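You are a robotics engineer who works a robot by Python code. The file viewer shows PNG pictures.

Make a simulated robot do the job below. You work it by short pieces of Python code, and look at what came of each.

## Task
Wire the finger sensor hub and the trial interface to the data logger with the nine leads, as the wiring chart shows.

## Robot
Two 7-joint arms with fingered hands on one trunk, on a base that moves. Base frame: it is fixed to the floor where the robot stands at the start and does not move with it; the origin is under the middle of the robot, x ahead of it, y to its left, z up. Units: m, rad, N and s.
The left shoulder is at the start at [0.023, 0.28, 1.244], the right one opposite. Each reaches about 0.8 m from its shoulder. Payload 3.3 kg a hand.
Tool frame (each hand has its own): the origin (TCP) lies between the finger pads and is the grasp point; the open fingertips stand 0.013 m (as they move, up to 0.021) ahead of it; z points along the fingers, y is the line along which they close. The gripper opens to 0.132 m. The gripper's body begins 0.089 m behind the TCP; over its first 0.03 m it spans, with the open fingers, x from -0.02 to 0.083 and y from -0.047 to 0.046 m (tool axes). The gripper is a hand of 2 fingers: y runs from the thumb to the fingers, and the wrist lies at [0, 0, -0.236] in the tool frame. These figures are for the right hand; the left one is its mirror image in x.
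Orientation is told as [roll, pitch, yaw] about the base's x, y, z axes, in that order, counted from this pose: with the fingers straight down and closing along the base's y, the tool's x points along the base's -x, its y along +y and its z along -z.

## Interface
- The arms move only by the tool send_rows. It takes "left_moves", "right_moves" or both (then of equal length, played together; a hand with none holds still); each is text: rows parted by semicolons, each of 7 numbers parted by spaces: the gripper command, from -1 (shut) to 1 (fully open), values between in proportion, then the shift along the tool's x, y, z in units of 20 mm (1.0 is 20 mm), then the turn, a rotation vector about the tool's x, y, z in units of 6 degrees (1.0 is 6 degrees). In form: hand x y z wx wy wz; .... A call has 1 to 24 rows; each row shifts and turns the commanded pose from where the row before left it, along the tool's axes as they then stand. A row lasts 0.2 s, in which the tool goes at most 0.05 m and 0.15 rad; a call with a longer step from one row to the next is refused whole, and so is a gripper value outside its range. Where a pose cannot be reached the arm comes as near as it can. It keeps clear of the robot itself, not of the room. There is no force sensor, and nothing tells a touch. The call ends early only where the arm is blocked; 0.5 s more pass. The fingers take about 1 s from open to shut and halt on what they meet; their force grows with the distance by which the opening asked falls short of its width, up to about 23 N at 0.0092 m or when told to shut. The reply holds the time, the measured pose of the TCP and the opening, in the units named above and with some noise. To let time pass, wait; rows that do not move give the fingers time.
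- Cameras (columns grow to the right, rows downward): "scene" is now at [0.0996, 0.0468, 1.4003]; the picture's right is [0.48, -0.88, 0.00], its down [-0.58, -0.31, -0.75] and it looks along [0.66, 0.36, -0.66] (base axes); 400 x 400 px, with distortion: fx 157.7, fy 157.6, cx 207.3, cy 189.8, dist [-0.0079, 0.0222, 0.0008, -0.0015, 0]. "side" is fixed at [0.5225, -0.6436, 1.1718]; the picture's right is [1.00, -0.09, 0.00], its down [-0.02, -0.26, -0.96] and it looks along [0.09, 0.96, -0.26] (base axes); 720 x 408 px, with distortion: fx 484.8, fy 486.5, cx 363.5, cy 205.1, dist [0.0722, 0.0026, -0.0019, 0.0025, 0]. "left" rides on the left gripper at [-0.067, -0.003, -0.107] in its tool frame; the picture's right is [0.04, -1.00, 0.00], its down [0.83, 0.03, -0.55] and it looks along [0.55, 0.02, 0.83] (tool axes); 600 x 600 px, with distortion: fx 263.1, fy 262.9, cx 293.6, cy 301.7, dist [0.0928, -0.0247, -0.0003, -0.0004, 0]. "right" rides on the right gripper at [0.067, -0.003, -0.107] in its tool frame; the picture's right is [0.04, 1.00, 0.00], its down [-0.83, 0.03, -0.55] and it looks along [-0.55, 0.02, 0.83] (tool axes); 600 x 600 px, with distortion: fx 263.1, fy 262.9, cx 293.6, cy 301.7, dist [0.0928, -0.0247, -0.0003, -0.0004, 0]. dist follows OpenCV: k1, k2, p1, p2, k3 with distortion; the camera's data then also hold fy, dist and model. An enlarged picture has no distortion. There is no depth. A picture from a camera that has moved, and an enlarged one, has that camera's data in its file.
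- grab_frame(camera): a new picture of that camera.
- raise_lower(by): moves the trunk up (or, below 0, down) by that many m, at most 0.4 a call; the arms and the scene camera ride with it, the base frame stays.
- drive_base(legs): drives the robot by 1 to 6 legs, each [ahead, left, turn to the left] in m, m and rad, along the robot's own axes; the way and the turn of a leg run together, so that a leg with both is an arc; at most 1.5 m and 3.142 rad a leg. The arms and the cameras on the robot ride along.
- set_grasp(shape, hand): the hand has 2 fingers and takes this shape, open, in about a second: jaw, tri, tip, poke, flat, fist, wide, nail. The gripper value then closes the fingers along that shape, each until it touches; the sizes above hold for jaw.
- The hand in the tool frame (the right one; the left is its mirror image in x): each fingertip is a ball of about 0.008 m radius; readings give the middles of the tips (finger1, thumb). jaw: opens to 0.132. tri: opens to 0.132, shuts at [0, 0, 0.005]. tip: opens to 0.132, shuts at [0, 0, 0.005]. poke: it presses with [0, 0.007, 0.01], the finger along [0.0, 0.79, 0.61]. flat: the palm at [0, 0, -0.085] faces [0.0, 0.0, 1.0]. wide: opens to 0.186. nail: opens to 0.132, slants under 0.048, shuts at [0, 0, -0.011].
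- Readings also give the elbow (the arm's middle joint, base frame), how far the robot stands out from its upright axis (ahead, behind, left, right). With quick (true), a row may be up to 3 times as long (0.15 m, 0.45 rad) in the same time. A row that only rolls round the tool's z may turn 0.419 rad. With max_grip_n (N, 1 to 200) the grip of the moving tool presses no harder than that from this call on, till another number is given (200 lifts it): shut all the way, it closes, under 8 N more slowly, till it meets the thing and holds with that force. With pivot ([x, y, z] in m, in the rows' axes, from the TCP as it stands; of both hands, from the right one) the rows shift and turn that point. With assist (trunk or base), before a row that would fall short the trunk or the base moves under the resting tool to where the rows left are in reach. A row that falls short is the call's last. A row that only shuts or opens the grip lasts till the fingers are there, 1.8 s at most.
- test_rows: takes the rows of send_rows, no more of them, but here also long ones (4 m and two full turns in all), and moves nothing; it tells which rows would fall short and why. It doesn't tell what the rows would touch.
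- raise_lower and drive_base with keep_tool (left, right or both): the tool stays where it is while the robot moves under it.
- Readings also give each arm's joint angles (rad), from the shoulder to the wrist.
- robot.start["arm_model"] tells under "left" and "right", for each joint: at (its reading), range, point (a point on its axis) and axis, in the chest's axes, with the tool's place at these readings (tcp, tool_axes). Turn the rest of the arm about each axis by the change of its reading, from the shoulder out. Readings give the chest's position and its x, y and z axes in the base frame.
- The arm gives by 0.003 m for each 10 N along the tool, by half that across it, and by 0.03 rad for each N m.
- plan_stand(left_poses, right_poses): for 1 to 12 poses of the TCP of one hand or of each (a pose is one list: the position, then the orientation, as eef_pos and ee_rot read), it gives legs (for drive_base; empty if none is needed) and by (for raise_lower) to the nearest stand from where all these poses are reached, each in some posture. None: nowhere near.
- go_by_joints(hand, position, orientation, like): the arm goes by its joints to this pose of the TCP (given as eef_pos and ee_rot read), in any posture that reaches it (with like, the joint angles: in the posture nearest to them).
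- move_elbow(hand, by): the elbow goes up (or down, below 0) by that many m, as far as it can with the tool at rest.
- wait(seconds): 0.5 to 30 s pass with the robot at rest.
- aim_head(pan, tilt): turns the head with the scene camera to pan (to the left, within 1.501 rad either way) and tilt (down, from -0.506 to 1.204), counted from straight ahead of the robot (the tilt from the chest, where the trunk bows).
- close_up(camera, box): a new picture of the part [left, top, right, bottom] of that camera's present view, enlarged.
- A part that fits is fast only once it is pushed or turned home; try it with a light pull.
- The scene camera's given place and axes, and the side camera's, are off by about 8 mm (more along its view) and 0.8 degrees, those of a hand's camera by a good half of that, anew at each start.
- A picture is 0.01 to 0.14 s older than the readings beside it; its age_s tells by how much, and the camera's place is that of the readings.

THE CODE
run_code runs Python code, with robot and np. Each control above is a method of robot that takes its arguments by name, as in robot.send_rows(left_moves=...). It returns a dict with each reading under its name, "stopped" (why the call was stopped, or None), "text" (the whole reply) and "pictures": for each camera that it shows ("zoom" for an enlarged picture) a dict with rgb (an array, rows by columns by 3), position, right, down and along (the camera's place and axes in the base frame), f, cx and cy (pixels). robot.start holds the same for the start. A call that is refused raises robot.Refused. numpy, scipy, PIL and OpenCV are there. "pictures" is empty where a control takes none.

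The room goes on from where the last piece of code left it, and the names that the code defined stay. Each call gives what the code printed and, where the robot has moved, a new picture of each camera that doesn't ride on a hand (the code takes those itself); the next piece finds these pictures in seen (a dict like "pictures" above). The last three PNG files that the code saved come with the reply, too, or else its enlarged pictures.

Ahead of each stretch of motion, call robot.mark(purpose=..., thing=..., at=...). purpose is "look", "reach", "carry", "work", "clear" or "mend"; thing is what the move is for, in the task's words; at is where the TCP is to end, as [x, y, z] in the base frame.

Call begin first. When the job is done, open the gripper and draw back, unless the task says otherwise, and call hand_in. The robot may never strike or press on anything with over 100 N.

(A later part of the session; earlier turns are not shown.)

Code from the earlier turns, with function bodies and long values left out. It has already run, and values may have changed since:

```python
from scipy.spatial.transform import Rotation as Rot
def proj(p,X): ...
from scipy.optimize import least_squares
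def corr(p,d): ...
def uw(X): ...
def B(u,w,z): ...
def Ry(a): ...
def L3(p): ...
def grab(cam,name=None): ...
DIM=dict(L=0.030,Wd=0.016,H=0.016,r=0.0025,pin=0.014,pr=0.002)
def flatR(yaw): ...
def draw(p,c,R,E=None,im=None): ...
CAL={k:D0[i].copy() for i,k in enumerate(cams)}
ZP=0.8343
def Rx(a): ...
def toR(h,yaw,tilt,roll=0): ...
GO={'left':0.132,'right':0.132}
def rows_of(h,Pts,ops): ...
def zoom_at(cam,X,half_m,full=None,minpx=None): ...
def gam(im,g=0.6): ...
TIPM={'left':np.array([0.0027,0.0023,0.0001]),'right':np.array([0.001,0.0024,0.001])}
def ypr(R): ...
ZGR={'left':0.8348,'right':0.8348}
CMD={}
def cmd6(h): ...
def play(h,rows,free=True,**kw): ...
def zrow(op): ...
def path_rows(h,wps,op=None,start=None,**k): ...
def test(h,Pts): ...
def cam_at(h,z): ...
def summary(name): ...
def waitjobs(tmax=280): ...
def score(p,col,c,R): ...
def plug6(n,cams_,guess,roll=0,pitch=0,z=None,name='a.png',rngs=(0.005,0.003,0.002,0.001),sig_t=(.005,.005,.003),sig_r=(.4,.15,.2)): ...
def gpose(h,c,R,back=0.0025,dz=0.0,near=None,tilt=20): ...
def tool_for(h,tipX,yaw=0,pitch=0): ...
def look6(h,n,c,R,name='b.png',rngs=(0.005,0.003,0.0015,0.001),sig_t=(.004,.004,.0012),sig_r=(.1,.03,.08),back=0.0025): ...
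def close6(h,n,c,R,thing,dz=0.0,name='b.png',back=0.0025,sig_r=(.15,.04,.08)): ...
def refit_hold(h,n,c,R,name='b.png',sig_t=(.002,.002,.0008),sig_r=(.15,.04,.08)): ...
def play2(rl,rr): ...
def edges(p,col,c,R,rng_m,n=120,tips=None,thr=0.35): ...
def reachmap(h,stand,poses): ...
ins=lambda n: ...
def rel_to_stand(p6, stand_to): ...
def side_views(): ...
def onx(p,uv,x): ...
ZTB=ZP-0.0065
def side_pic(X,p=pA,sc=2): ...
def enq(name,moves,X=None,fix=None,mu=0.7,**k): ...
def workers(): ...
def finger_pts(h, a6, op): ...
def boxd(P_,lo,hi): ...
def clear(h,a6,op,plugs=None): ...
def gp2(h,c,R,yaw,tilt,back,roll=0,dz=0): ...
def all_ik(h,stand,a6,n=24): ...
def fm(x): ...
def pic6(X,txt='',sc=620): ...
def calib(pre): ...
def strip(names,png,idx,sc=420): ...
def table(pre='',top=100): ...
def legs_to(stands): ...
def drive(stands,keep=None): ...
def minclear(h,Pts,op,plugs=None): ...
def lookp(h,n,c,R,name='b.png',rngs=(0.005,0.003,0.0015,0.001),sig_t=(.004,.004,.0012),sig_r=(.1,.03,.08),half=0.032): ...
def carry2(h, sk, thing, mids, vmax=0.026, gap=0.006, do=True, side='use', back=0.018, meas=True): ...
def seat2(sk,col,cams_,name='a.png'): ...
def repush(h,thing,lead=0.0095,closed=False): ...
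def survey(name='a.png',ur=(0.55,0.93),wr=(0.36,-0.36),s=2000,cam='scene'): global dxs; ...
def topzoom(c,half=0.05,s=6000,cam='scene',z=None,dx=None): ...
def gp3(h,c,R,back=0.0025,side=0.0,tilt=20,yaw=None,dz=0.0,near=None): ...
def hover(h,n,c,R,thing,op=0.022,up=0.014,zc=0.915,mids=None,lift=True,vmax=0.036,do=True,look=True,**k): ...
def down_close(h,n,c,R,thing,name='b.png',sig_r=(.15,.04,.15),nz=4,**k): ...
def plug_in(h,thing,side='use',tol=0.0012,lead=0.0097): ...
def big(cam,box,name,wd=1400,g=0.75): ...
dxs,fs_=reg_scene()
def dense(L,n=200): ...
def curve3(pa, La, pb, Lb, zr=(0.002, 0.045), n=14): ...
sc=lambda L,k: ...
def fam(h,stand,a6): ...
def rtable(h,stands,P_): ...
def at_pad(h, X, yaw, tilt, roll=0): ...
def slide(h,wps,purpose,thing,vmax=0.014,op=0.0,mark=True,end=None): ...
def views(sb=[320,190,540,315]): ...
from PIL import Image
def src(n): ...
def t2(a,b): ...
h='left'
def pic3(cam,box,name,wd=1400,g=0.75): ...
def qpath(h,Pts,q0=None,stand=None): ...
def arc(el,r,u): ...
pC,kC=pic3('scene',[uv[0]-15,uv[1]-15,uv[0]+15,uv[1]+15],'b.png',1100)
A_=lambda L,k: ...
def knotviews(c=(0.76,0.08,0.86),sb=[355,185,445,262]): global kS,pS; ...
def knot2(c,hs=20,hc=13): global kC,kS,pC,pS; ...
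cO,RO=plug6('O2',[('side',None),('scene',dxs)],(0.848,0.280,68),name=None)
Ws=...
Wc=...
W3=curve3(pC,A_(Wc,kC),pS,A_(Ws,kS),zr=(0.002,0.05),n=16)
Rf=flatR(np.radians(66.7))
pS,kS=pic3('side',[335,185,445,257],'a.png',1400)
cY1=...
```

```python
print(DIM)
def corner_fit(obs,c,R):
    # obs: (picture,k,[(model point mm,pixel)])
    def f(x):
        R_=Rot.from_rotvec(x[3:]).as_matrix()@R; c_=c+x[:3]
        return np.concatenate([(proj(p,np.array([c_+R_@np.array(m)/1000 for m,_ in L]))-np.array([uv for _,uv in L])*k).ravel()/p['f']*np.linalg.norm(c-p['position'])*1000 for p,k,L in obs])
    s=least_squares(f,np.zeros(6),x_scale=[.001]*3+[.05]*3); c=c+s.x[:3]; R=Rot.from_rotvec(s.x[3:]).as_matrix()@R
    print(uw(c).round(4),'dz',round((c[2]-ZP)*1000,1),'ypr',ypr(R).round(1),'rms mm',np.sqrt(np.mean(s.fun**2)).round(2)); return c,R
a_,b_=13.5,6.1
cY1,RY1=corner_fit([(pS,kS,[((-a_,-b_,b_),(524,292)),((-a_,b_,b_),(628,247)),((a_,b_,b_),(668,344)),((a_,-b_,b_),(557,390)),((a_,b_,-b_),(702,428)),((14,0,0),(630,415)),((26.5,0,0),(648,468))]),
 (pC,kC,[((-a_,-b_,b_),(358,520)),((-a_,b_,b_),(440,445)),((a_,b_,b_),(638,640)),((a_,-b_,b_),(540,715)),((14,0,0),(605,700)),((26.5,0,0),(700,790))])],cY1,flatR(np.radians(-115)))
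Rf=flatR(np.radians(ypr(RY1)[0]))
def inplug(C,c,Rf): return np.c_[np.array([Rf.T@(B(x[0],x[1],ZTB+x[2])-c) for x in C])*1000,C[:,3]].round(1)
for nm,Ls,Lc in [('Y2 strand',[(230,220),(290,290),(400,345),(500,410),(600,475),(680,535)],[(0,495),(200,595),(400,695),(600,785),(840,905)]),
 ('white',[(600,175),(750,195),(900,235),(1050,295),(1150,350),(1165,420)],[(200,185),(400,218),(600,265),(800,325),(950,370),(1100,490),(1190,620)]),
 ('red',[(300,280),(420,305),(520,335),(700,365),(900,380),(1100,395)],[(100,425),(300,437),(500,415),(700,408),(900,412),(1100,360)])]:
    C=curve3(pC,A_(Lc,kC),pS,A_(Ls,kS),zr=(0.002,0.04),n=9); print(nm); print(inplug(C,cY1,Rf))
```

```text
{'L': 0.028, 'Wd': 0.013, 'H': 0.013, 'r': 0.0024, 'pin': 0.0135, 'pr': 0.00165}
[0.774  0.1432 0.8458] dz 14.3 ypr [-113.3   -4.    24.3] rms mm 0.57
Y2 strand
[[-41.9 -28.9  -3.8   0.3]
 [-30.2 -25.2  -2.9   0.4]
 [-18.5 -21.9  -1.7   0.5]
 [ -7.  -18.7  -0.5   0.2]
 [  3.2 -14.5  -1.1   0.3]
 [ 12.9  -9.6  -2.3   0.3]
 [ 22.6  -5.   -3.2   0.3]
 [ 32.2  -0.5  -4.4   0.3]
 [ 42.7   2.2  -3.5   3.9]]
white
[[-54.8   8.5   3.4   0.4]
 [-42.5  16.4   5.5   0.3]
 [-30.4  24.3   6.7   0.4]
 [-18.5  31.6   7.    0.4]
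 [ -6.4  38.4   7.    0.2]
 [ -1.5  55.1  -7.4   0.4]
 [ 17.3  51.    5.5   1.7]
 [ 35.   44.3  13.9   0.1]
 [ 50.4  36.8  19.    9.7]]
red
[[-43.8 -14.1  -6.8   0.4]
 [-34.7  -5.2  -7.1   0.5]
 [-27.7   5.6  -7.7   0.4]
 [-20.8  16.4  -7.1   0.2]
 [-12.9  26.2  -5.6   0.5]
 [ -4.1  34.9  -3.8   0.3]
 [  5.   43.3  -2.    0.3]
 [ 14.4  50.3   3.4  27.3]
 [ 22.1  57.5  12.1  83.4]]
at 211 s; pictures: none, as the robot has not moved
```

```python
def gp4(h,c,R,back=0.0025,side=0.0,up=0.001,tilt=20,roll=0,yaw=None,near=None):
    y,pt,rl=ypr(R); y+=360*round(((cmd6(h)[3] if near is None else near)-y)/360); y=y if yaw is None else yaw
    Rt=toR(h,y,tilt+pt,roll); lft=flatR(np.radians(y))@Rx(np.radians(roll))
    X=c-back*R[:,0]+side*lft[:,1]+up*lft[:,2]; a=np.r_[uw(X-Rt@TIPM[h]),y,tilt+pt,roll]; a[2]=max(a[2],ZGR[h]+0.017*abs(np.sin(np.radians(roll)))); return a
def above(h,t,d):
    # back along the hand's lean (sideways part only) by height d
    lft=flatR(np.radians(t[3]))@Rx(np.radians(t[5])); return t+np.r_[uw(lft[:,2]*d),0,0,0]
def reach4(h,t,thing,op,mids,up=0.02,vmax=0.036,do=True,first=None):
    a=cmd6(h); w=([] if first is None else [a+np.r_[first,0,0,0]])+[np.r_[m[:3],a[3:]+(t[3:]-a[3:])*m[3]] for m in mids]+[above(h,t,up)]
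    rows,Pts=path_rows(h,w,op,vmax=vmax); print('grasp',t.round(4),'clear',minclear(h,Pts[1:],max(op,0.02)),clear(h,t,op),len(rows),'rows'); ok=test(h,Pts)
    if not(ok and do): print(Pts.round(3)); return False
    robot.mark(purpose='reach',thing=thing,at=L3(B(*t[:3]))); play(h,rows+[zrow(op)]); return True
print(TIPM,ZGR)
tY=gp4(h,cY1,RY1,back=0.005,side=0.0008,up=0.001,tilt=21,roll=12)
reach4(h,tY,'yellow lead',0.018,[(0.765,0.36,0.905,0.25),(0.762,0.20,0.903,0.85)],up=0.02,first=(-0.006,0.003,0.03))
z=zoom_at(h,cY1,0.035); pL=cam_at(h,z); kL=z['rgb'].shape[1]/1100
Image.fromarray(draw(pL,cY1,RY1,None,gam(z['rgb'],0.7))).resize((1100,1100),Image.LANCZOS).save('a.png'); Image.fromarray(gam(grab(h)['rgb'],0.7)).save('b.png')
```

```text
{'left': array([0.0009, 0.0013, 0.0015]), 'right': array([-0.0001,  0.0031,  0.0027])} {'left': 0.8348, 'right': 0.8348}
grasp [   0.778     0.1485    0.8487 -113.3059   17.0249   12.    ] clear {'box': 90.0} {'box': 86.6} 17 rows
left 18 rows t 215.0 cmd [   0.774     0.1508    0.8682 -113.2601   17.0013   11.9323] seen-cmd [-0.3  2.4 -0.5] grip 0.018 q [1.943, 0.562, -2.047, 1.815, -0.85, 0.232, -0.648]
at 215 s; pictures: scene, side, a.png, b.png
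```

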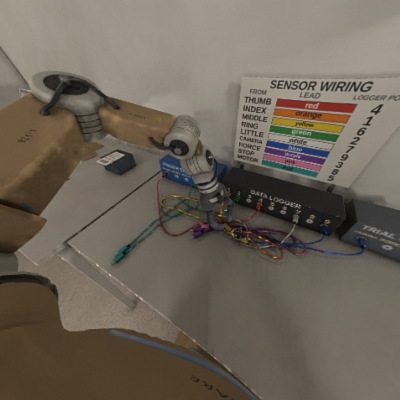

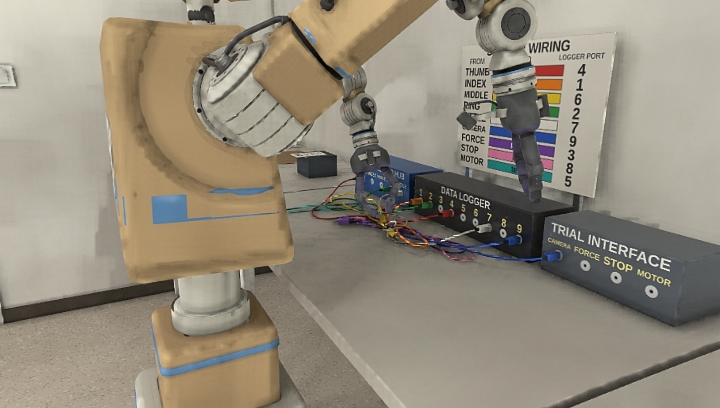

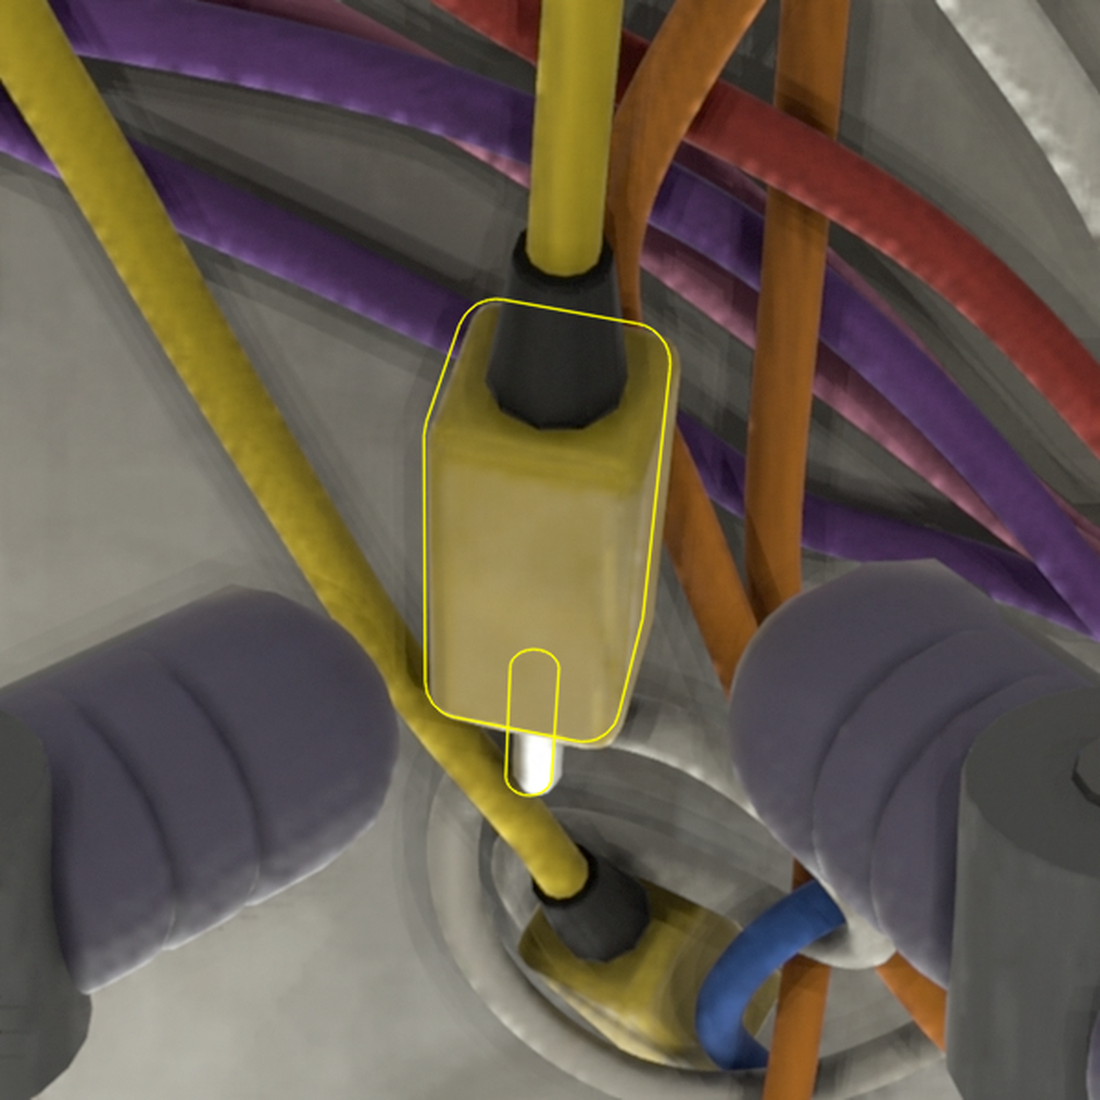

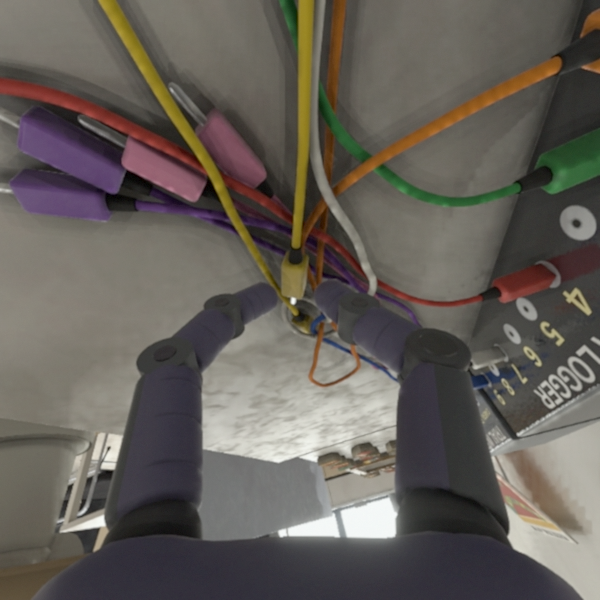

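```python
def down4(h,t,n,c,R,thing,nz=4,name='b.png',sig_r=(.3,.08,.15),sig_t=(.002,.002,.0015),close=True):
    a=cmd6(h); robot.mark(purpose='reach',thing=thing,at=L3(B(*t[:3]))); print('step',((t-a)[:3]*1000).round(1),(t-a)[3:].round(1))
    Pts=np.array([a,a+(t-a)*np.array([0.8,0.8,0.6,1,1,1]),t]); rows=rows_of(h,Pts,[GO[h]]*2)
    play(h,rows+[zrow(0)]*nz if close else rows+[zrow(GO[h])])
    if close: return refit_hold(h,n,c,R,name,sig_t=sig_t,sig_r=sig_r)
c2=cY1+0.0005*flatR(np.radians(-113))[:,1]
tY=gp4(h,c2,RY1,back=0.0045,side=0.0003,up=0.001,tilt=21,roll=12)
ok=down4(h,tY,'Y1',c2,RY1,'yellow lead',name='a.png'); print(ok)
pS,kS=pic3('side',[365,200,420,245],'b.png',1100)
```

```text
step [  3.7  -2.8 -19.6] [-0.   0.   0.1]
left 6 rows t 217.0 cmd [   0.7783    0.1485    0.8486 -113.2456   17.014    11.9158] seen-cmd [ 1.6  1.7 -0.1] grip 0.0053 q [1.894, 0.539, -2.058, 1.775, -0.826, 0.208, -0.674]
held Y1 ypr [-102.    -0.6   22.3] dz 14.51 pad in plug frame [-5.2  1.9  0.3] 13
False
at 217 s; pictures: scene, side, a.png, b.png
```

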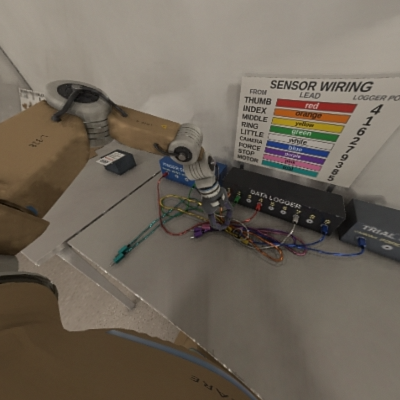

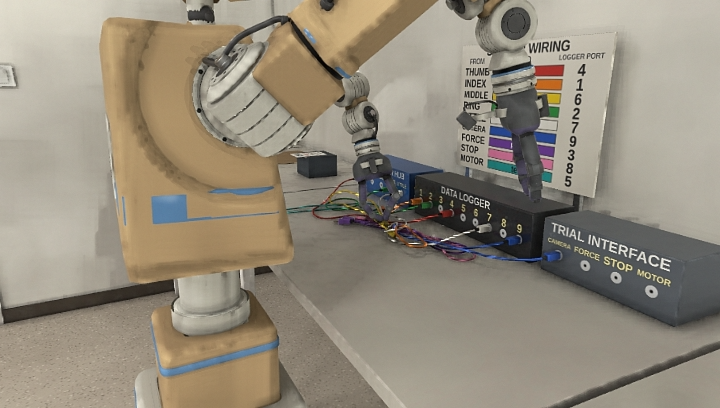

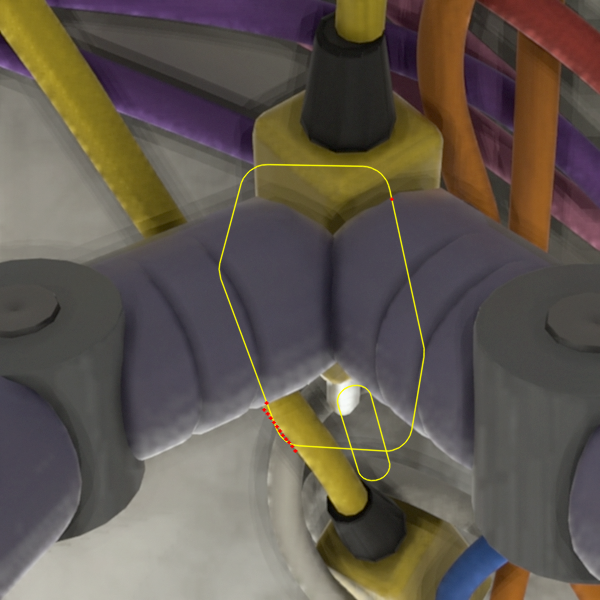

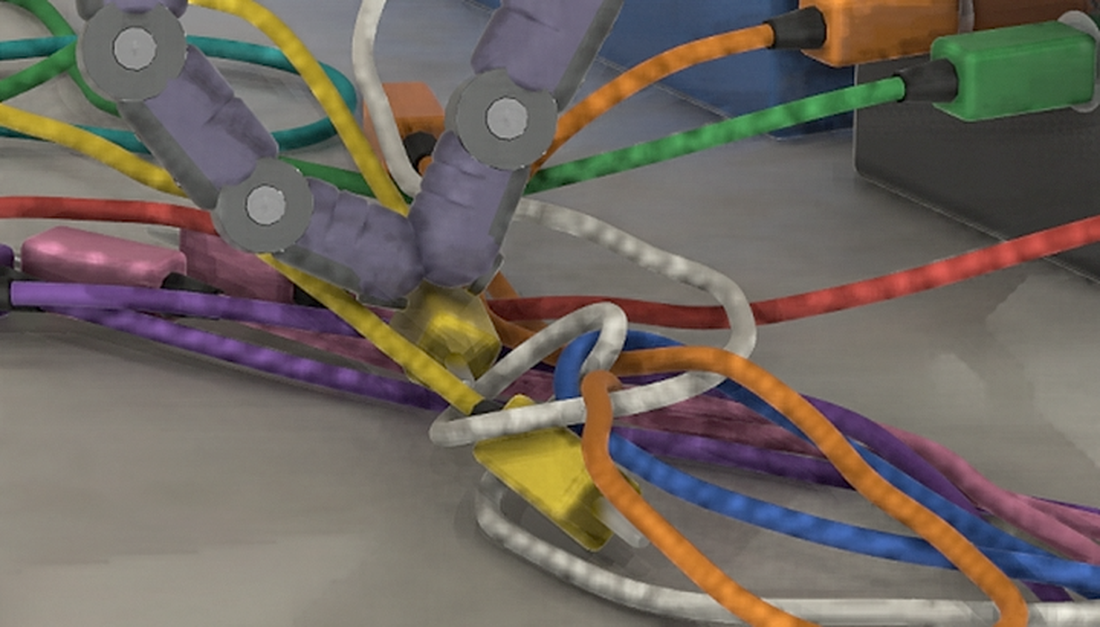

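```python
robot.mark(purpose='mend',thing='yellow lead',at=L3(CMD[h][0])); play(h,[zrow(0.022)]*2)
z=zoom_at(h,cY1,0.035); pL=cam_at(h,z); kL=z['rgb'].shape[1]/1100
Image.fromarray(gam(z['rgb'],0.7)).resize((1100,1100),Image.LANCZOS).save('a.png')
pS,kS=pic3('side',[370,207,410,240],'b.png',1400)
```

```text
left 2 rows t 218.2 cmd [   0.7786    0.1489    0.8484 -113.2026   17.0052   11.8554] seen-cmd [ 1.3  1.1 -0.5] grip 0.0217 q [1.892, 0.539, -2.058, 1.775, -0.826, 0.206, -0.674]
at 218 s; pictures: scene, side, a.png, b.png
```

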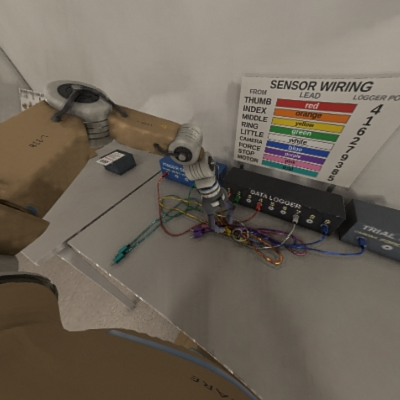

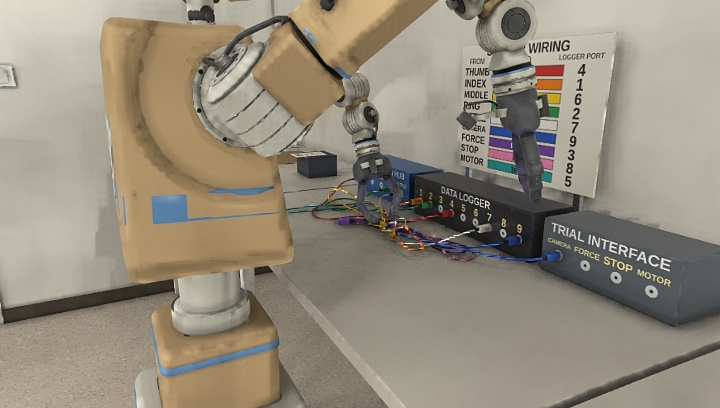

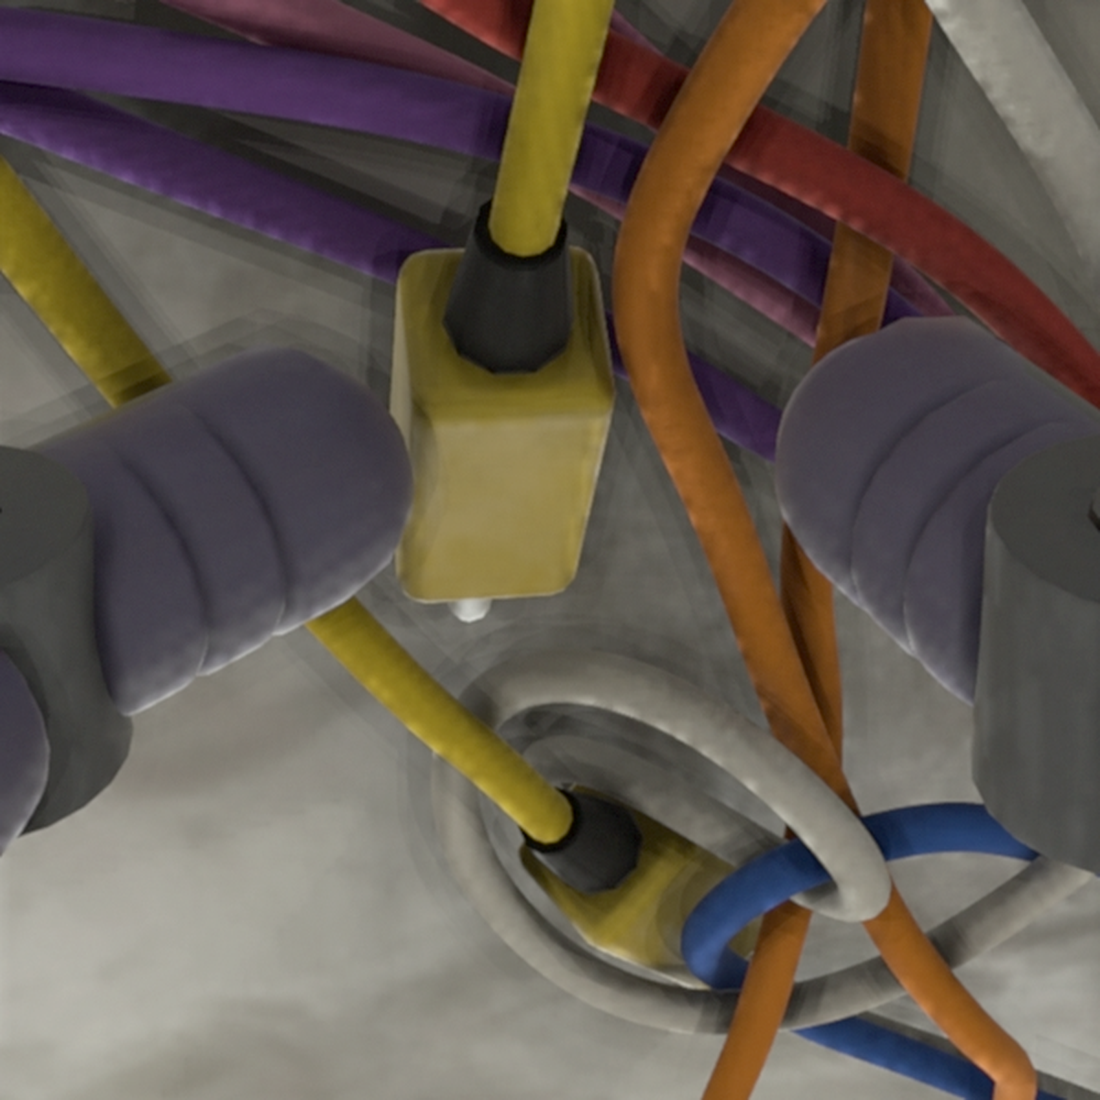

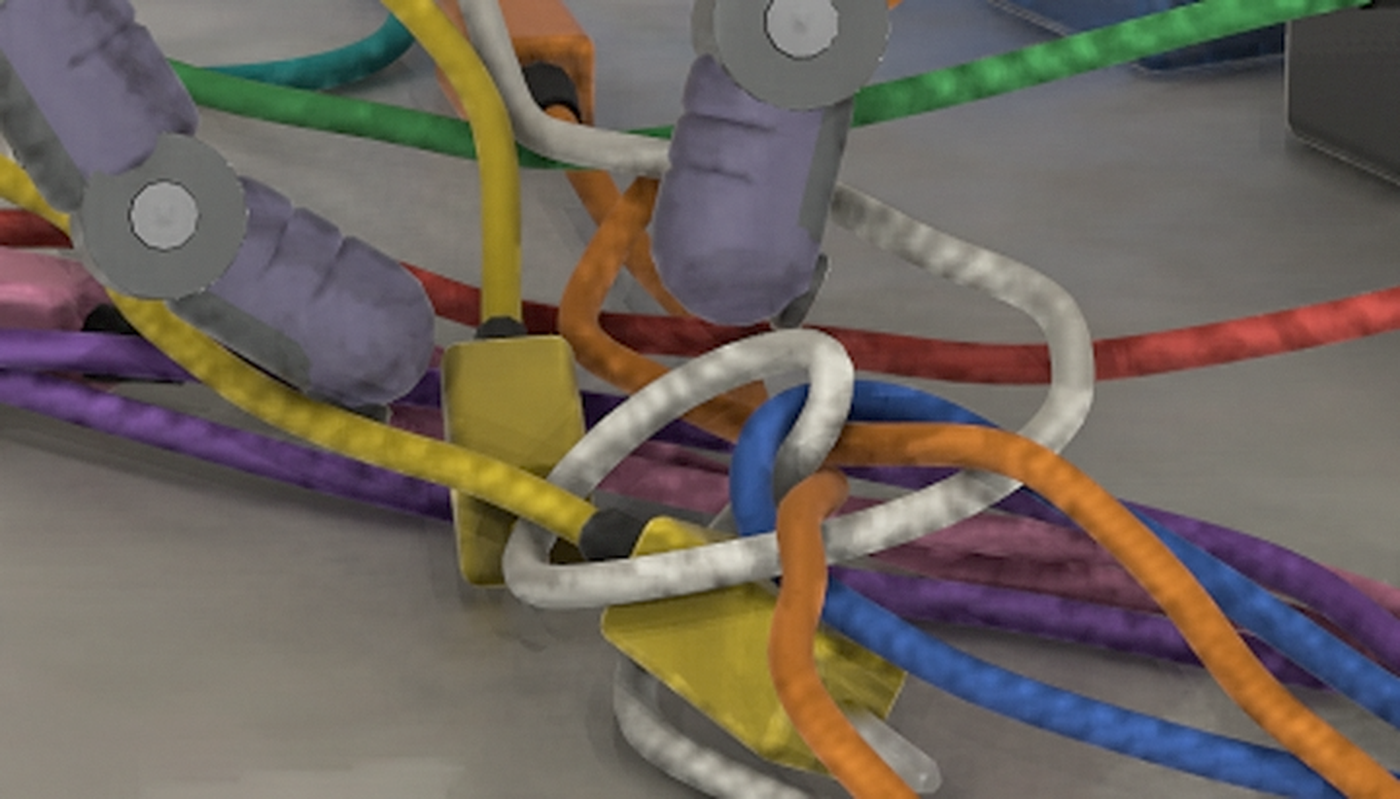

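```python
cY1,RY1=corner_fit([(pS,kS,[((-a_,-b_,b_),(446,346)),((-a_,b_,b_),(566,340)),((a_,-b_,b_),(452,462)),((a_,-b_,-b_),(466,580))]),
 (pL,kL,[((-a_,-b_,b_),(412,415)),((-a_,b_,b_),(608,405)),((-a_,-b_,-b_),(402,256)),((-a_,b_,-b_),(592,254)),((a_,b_,b_),(572,590)),((a_,-b_,b_),(404,596)),((26.5,0,0),(470,610))])],B(0.769,0.144,0.837),flatR(np.radians(-113))@Ry(0.3))
Rf=flatR(np.radians(ypr(RY1)[0]))
for nm,Ls,Ll in [('Y2 strand',[(130,300),(220,385),(320,425),(450,462),(585,522)],[(10,200),(130,385),(330,615),(440,725),(550,820)]),
 ('orange',[(640,200),(595,265),(578,320),(600,362),(660,390),(745,425)],[(780,10),(700,120),(650,250),(665,390),(720,530),(780,700),(830,790)])]:
    C=curve3(pL,A_(Ll,kL),pS,A_(Ls,kS),zr=(0.002,0.04),n=9); print(nm); print(inplug(C,cY1,Rf))
tp,tR=CMD[h]; print('pad centre in plug frame',(Rf.T@(tp+tR@TIPM[h]-cY1)*1000).round(1))
c3,R3=lookp(h,'Y1',cY1,RY1,name='a.png',rngs=(0.0015,0.001,0.0007),sig_t=(.001,.001,.001),sig_r=(.1,.05,.05))
```

```text
[0.7699 0.1402 0.8345] dz 2.9 ypr [-115.8  -10.8    4.1] rms mm 0.54
Y2 strand
[[-25.3 -28.7   0.4   0.4]
 [-18.6 -26.5   1.    0.6]
 [-11.9 -23.8   1.9   0.6]
 [ -4.5 -20.5   2.5   0.8]
 [  2.6 -16.6   3.7   0.9]
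 [ 10.6 -12.2   4.6   0.3]
 [ 19.3  -7.3   5.5   0.6]
 [ 28.9  -1.6   6.1   0.7]
 [ 39.6   5.1   6.4   7.6]]
orange
[[-41.4  12.2   9.4   0.3]
 [-35.1   9.8   8.2   0.3]
 [-23.3   9.4   2.5   0.1]
 [-17.4   8.2   5.2   0.1]
 [ -8.   10.3   5.5   0.5]
 [-12.2   9.4  17.5   0.7]
 [ -7.5  11.2  21.7   0.4]
 [ 21.3  20.6  10.    3.8]
 [  3.6  16.2  29.2  29.8]]
pad centre in plug frame [-10.1   3.2  12.6]
plug [0.7703 0.1408 0.8346] moved [0.4 0.5 0.1] dz 3.0 ypr [-115.7  -11.2    4. ] 120
at 218 s; pictures: a.png
```

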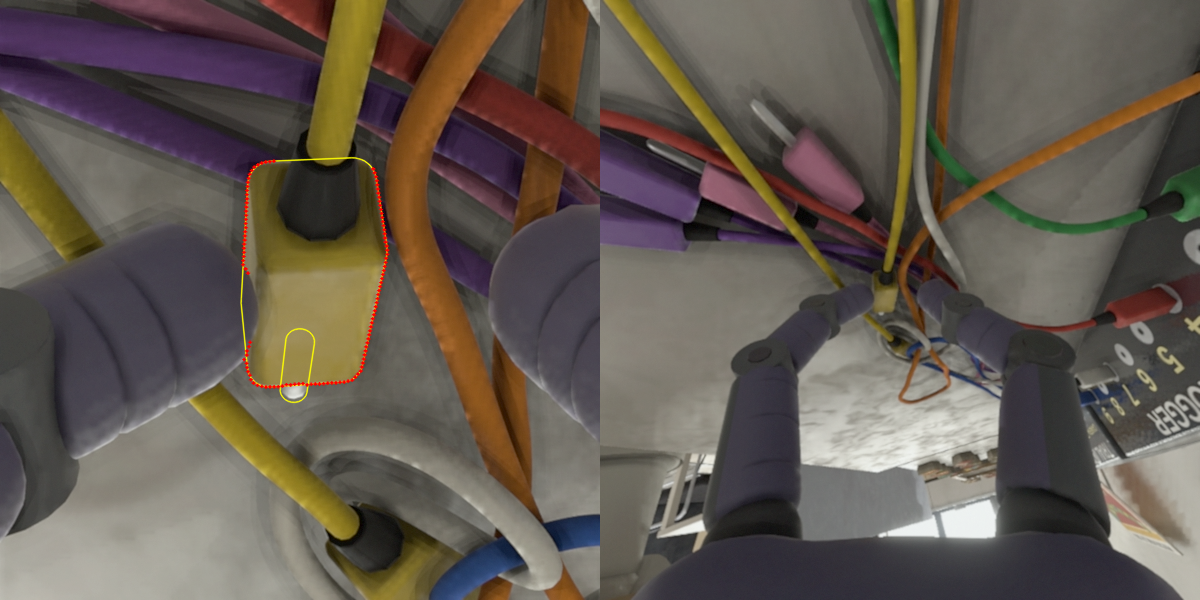

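```python
def padpose(h,c,yaw,v,tilt,roll=0):
    X=c+flatR(np.radians(yaw))@(np.array(v)/1000); return np.r_[uw(X-toR(h,yaw,tilt,roll)@TIPM[h]),yaw,tilt,roll]
def steps(h,poses,ops,purpose=None,thing=None):
    if purpose: robot.mark(purpose=purpose,thing=thing,at=L3(B(*poses[-1][:3])))
    return play(h,rows_of(h,np.array([cmd6(h)]+list(poses)),ops))
def peek(h,c,R=None,sb=None,half=0.035):
    global pL,kL,pS,kS
    z=zoom_at(h,c,half); pL=cam_at(h,z); kL=z['rgb'].shape[1]/1000; im=gam(z['rgb'],0.7)
    Image.fromarray(im if R is None else draw(pL,c,R,None,im)).resize((1000,int(1000*im.shape[0]/im.shape[1])),Image.LANCZOS).save('a.png')
    p_=corr(grab('side'),CAL['s']); uv=proj(p_,c)[0]; pS,kS=pic3('side',[uv[0]-22,uv[1]-18,uv[0]+22,uv[1]+14],'b.png',1200)
yw=-115.5
P1_=padpose(h,c3,yw,(-2,-1.5,14),12,4); P2_=padpose(h,c3,yw,(-2,-0.5,8),12,3); P3_=padpose(h,c3,yw,(-2,0.3,2.0),12,2)
steps(h,[P1_,P1_,P2_,P3_,P3_],[0.010,0.010,0.015,0.019,0.019],'mend','yellow lead')
peek(h,c3,R3)
```

```text
Traceback (most recent call last):
  File "code193", line 13, in <module>
    steps(h,[P1_,P1_,P2_,P3_,P3_],[0.010,0.010,0.015,0.019,0.019],'mend','yellow lead')
    ~~~~~^^^^^^^^^^^^^^^^^^^^^^^^^^^^^^^^^^^^^^^^^^^^^^^^^^^^^^^^^^^^^^^^^^^^^^^^^^^^^^
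  File "code193", line 5, in steps
    return play(h,rows_of(h,np.array([cmd6(h)]+list(poses)),ops))
  File "code50", line 33, in play
    part=rows[i:i+24]; r=upd(robot.send_rows(**{h+'_moves':'; '.join(part)},**kw)); advance(h,part)
                             ~~~~~~~~~~~~~~~^^^^^^^^^^^^^^^^^^^^^^^^^^^^^^^^^^^^^
Refused: row 1 steps farther than a row can; nothing moved
at 218 s; pictures: scene, side
```

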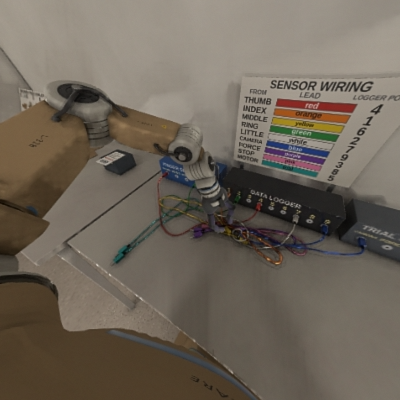

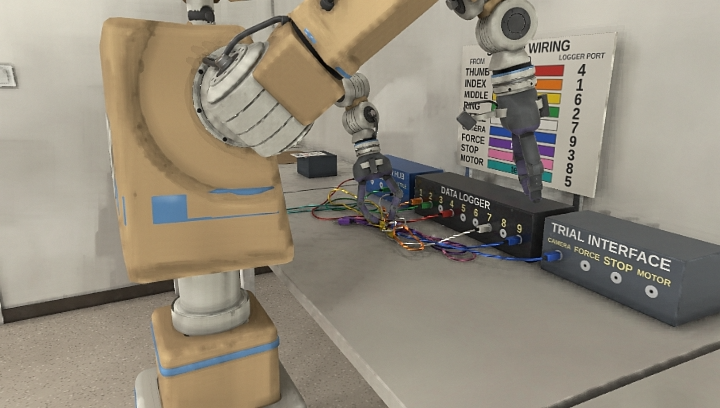

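```python
P0_=padpose(h,c3,-114.5,(-5,0.5,14.5),14.5,8)
steps(h,[P0_,P1_,P1_,P2_,P3_,P3_],[0.014,0.010,0.010,0.015,0.019,0.019],'mend','yellow lead')
peek(h,c3,R3)
```

```text
left 6 rows t 219.8 cmd [   0.773     0.1431    0.8385 -115.4825   11.9823    2.0081] seen-cmd [-0.1  0.4  1.7] grip 0.0198 q [1.901, 0.332, -2.096, 1.581, -0.951, 0.38, -0.719]
at 220 s; pictures: scene, side, a.png, b.png
```

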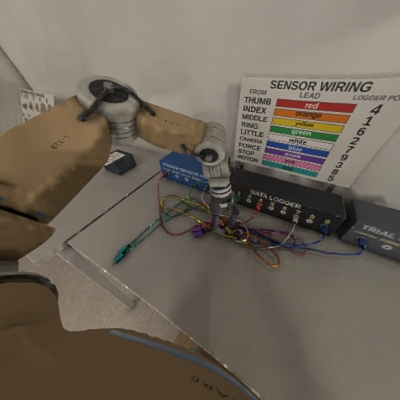

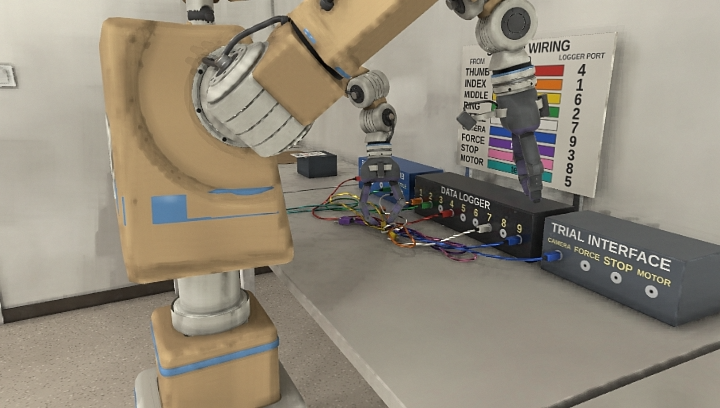

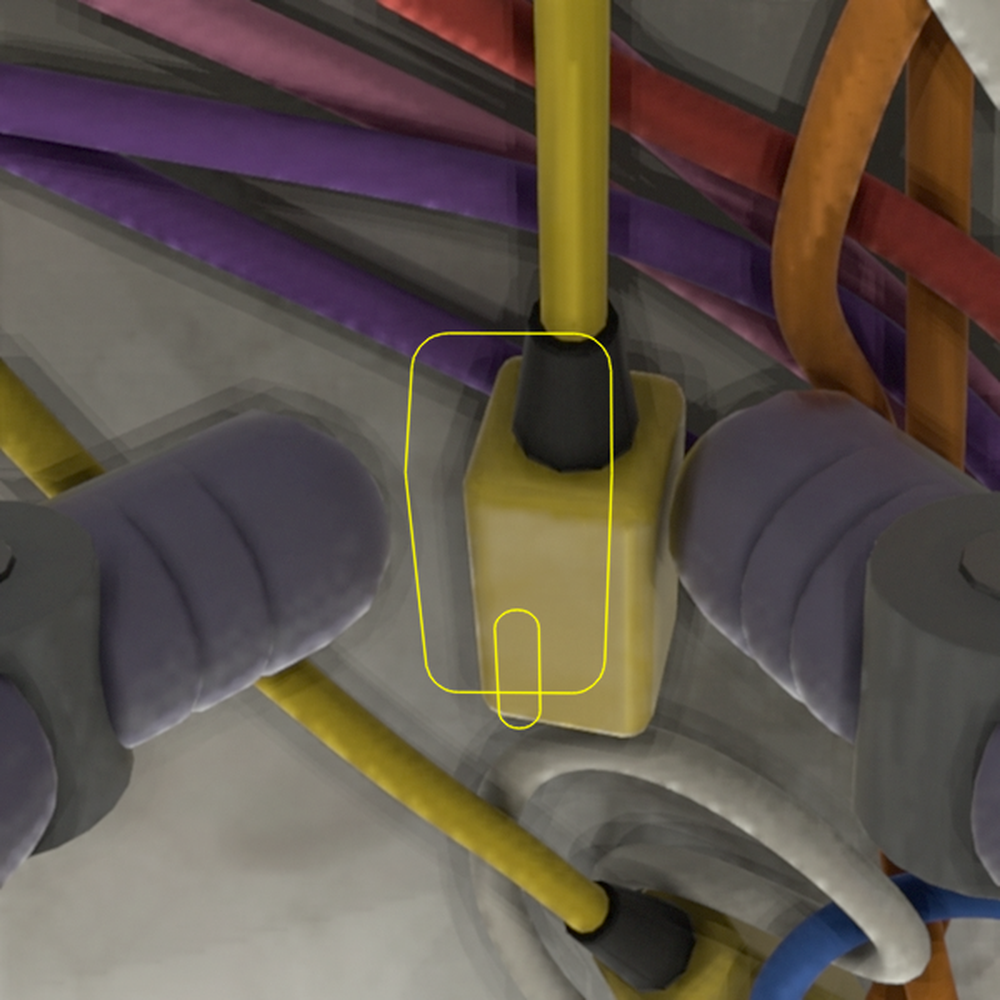

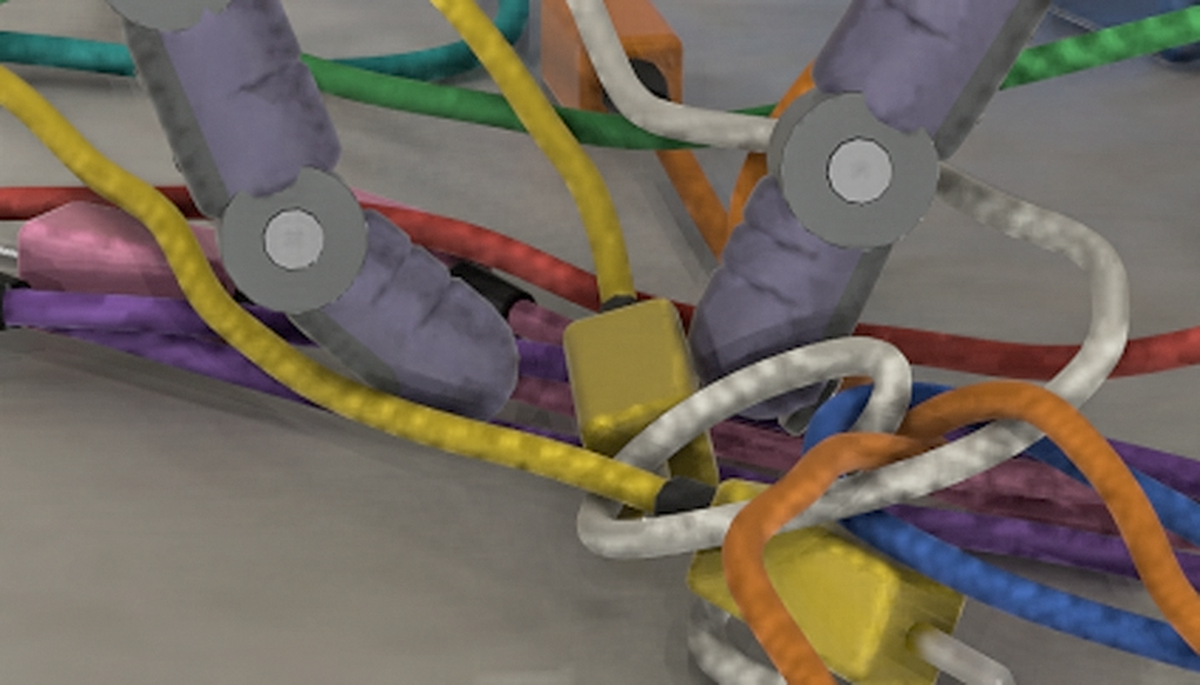

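```python
c4,R4=lookp(h,'Y1',c3+flatR(np.radians(yw))@np.array([0.001,0.0035,0]),R3@Rx(0.15),name=None,rngs=(0.002,0.001,0.0007),sig_t=(.002,.002,.0008),sig_r=(.15,.05,.08))
P4_=padpose(h,c4,yw,(-2.5,-0.8,0.0),12,2); print(((P4_-cmd6(h))[:3]*1000).round(1))
steps(h,[P4_,P4_]+[P4_]*4,[0.019,0.019]+[0]*4,'mend','yellow lead')
print(refit_hold(h,'Y1',c4,R4,'a.png',sig_r=(.3,.08,.15),sig_t=(.002,.002,.0015)))
p_=corr(grab('side'),CAL['s']); uv=proj(p_,c4)[0]; pS,kS=pic3('side',[uv[0]-22,uv[1]-18,uv[0]+22,uv[1]+14],'b.png',1200)
```

```text
plug [0.773  0.1363 0.8352] moved [ 0.  -2.   0.6] dz 3.6 ypr [-115.    -7.5   16.3] 135
[ 2.  -3.6 -1.9]
left 6 rows t 222.0 cmd [   0.7751    0.1395    0.8367 -115.4682   11.9773    2.0113] seen-cmd [0.3 0.2 0.6] grip 0.0086 q [1.89, 0.314, -2.098, 1.559, -0.948, 0.384, -0.723]
held Y1 ypr [-115.4   -7.3    5.6] dz 3.37 pad in plug frame [-4.7  0.8 -0.2] 73
True
at 224 s; pictures: scene, side, a.png, b.png
```

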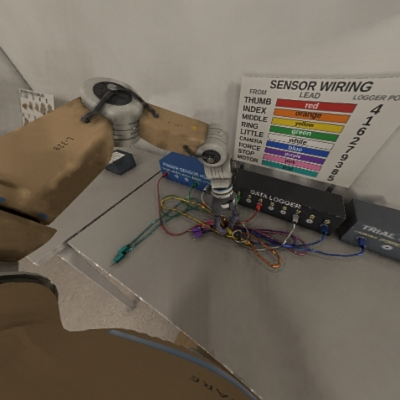

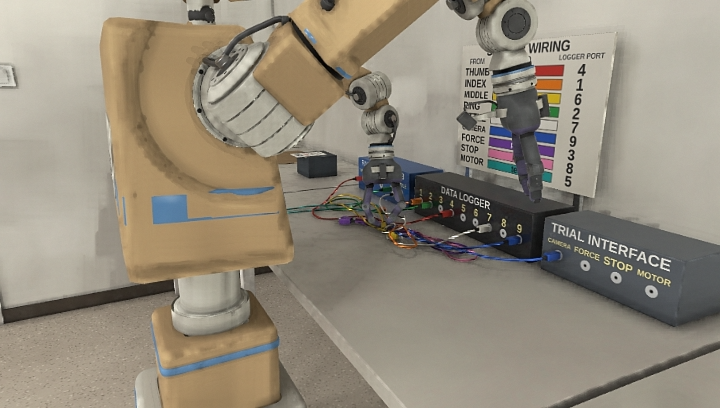

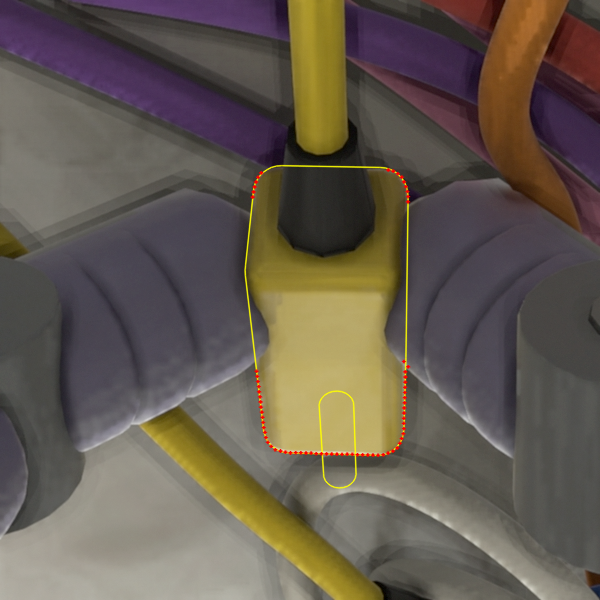

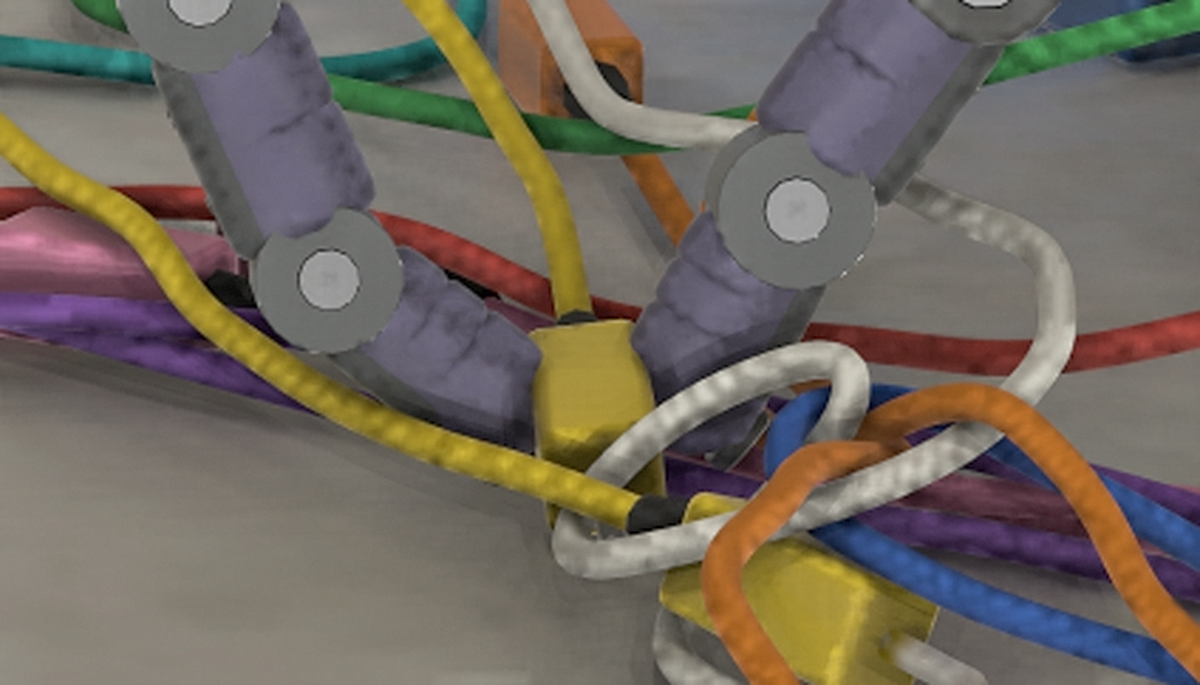

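```python
a=cmd6(h)
carry2(h,'MIDDLE','yellow lead',[(a[0]+0.008,a[1]+0.018,a[2]+0.008,0.0),(0.79,0.20,0.885,0.02),(0.79,0.33,0.905,0.2),(0.795,0.445,0.90,0.68),(0.845,0.425,0.877,0.96)],vmax=0.028,back=0.014)
```

```text
pre [ 0.874  0.406  0.865  0.6   19.279  0.044] clear {'box': 30.3, 'RING': 16.9} 22 rows
left 23 rows t 229.0 cmd [ 0.8744  0.4058  0.865   0.5259 19.3296  0.0072] seen-cmd [ 0.7  0.7 -1.1] grip 0.0086 q [1.906, 0.843, -2.025, 1.452, -1.077, 0.021, 0.623]
rings [('THUMB', 45), ('MIDDLE', 67), ('LITTLE', 46)] corr [ 1.01 -0.51 -0.97  0.17  1.09 -1.7   0.04] rms 0.081
hand: change [ 0.33  0.02 -0.25] [-0.3 -0.2  0.2] tip-socket [-5.67  1.32 -1.71] yaw,pitch,roll [-0.   0.4  3.3] 74
both: tip-socket [-5.61  1.3  -1.94] yaw,pitch,roll [-0.1 -0.1  3.1] [75, 42]
at 229 s; pictures: scene, side, a.png, b.png
```

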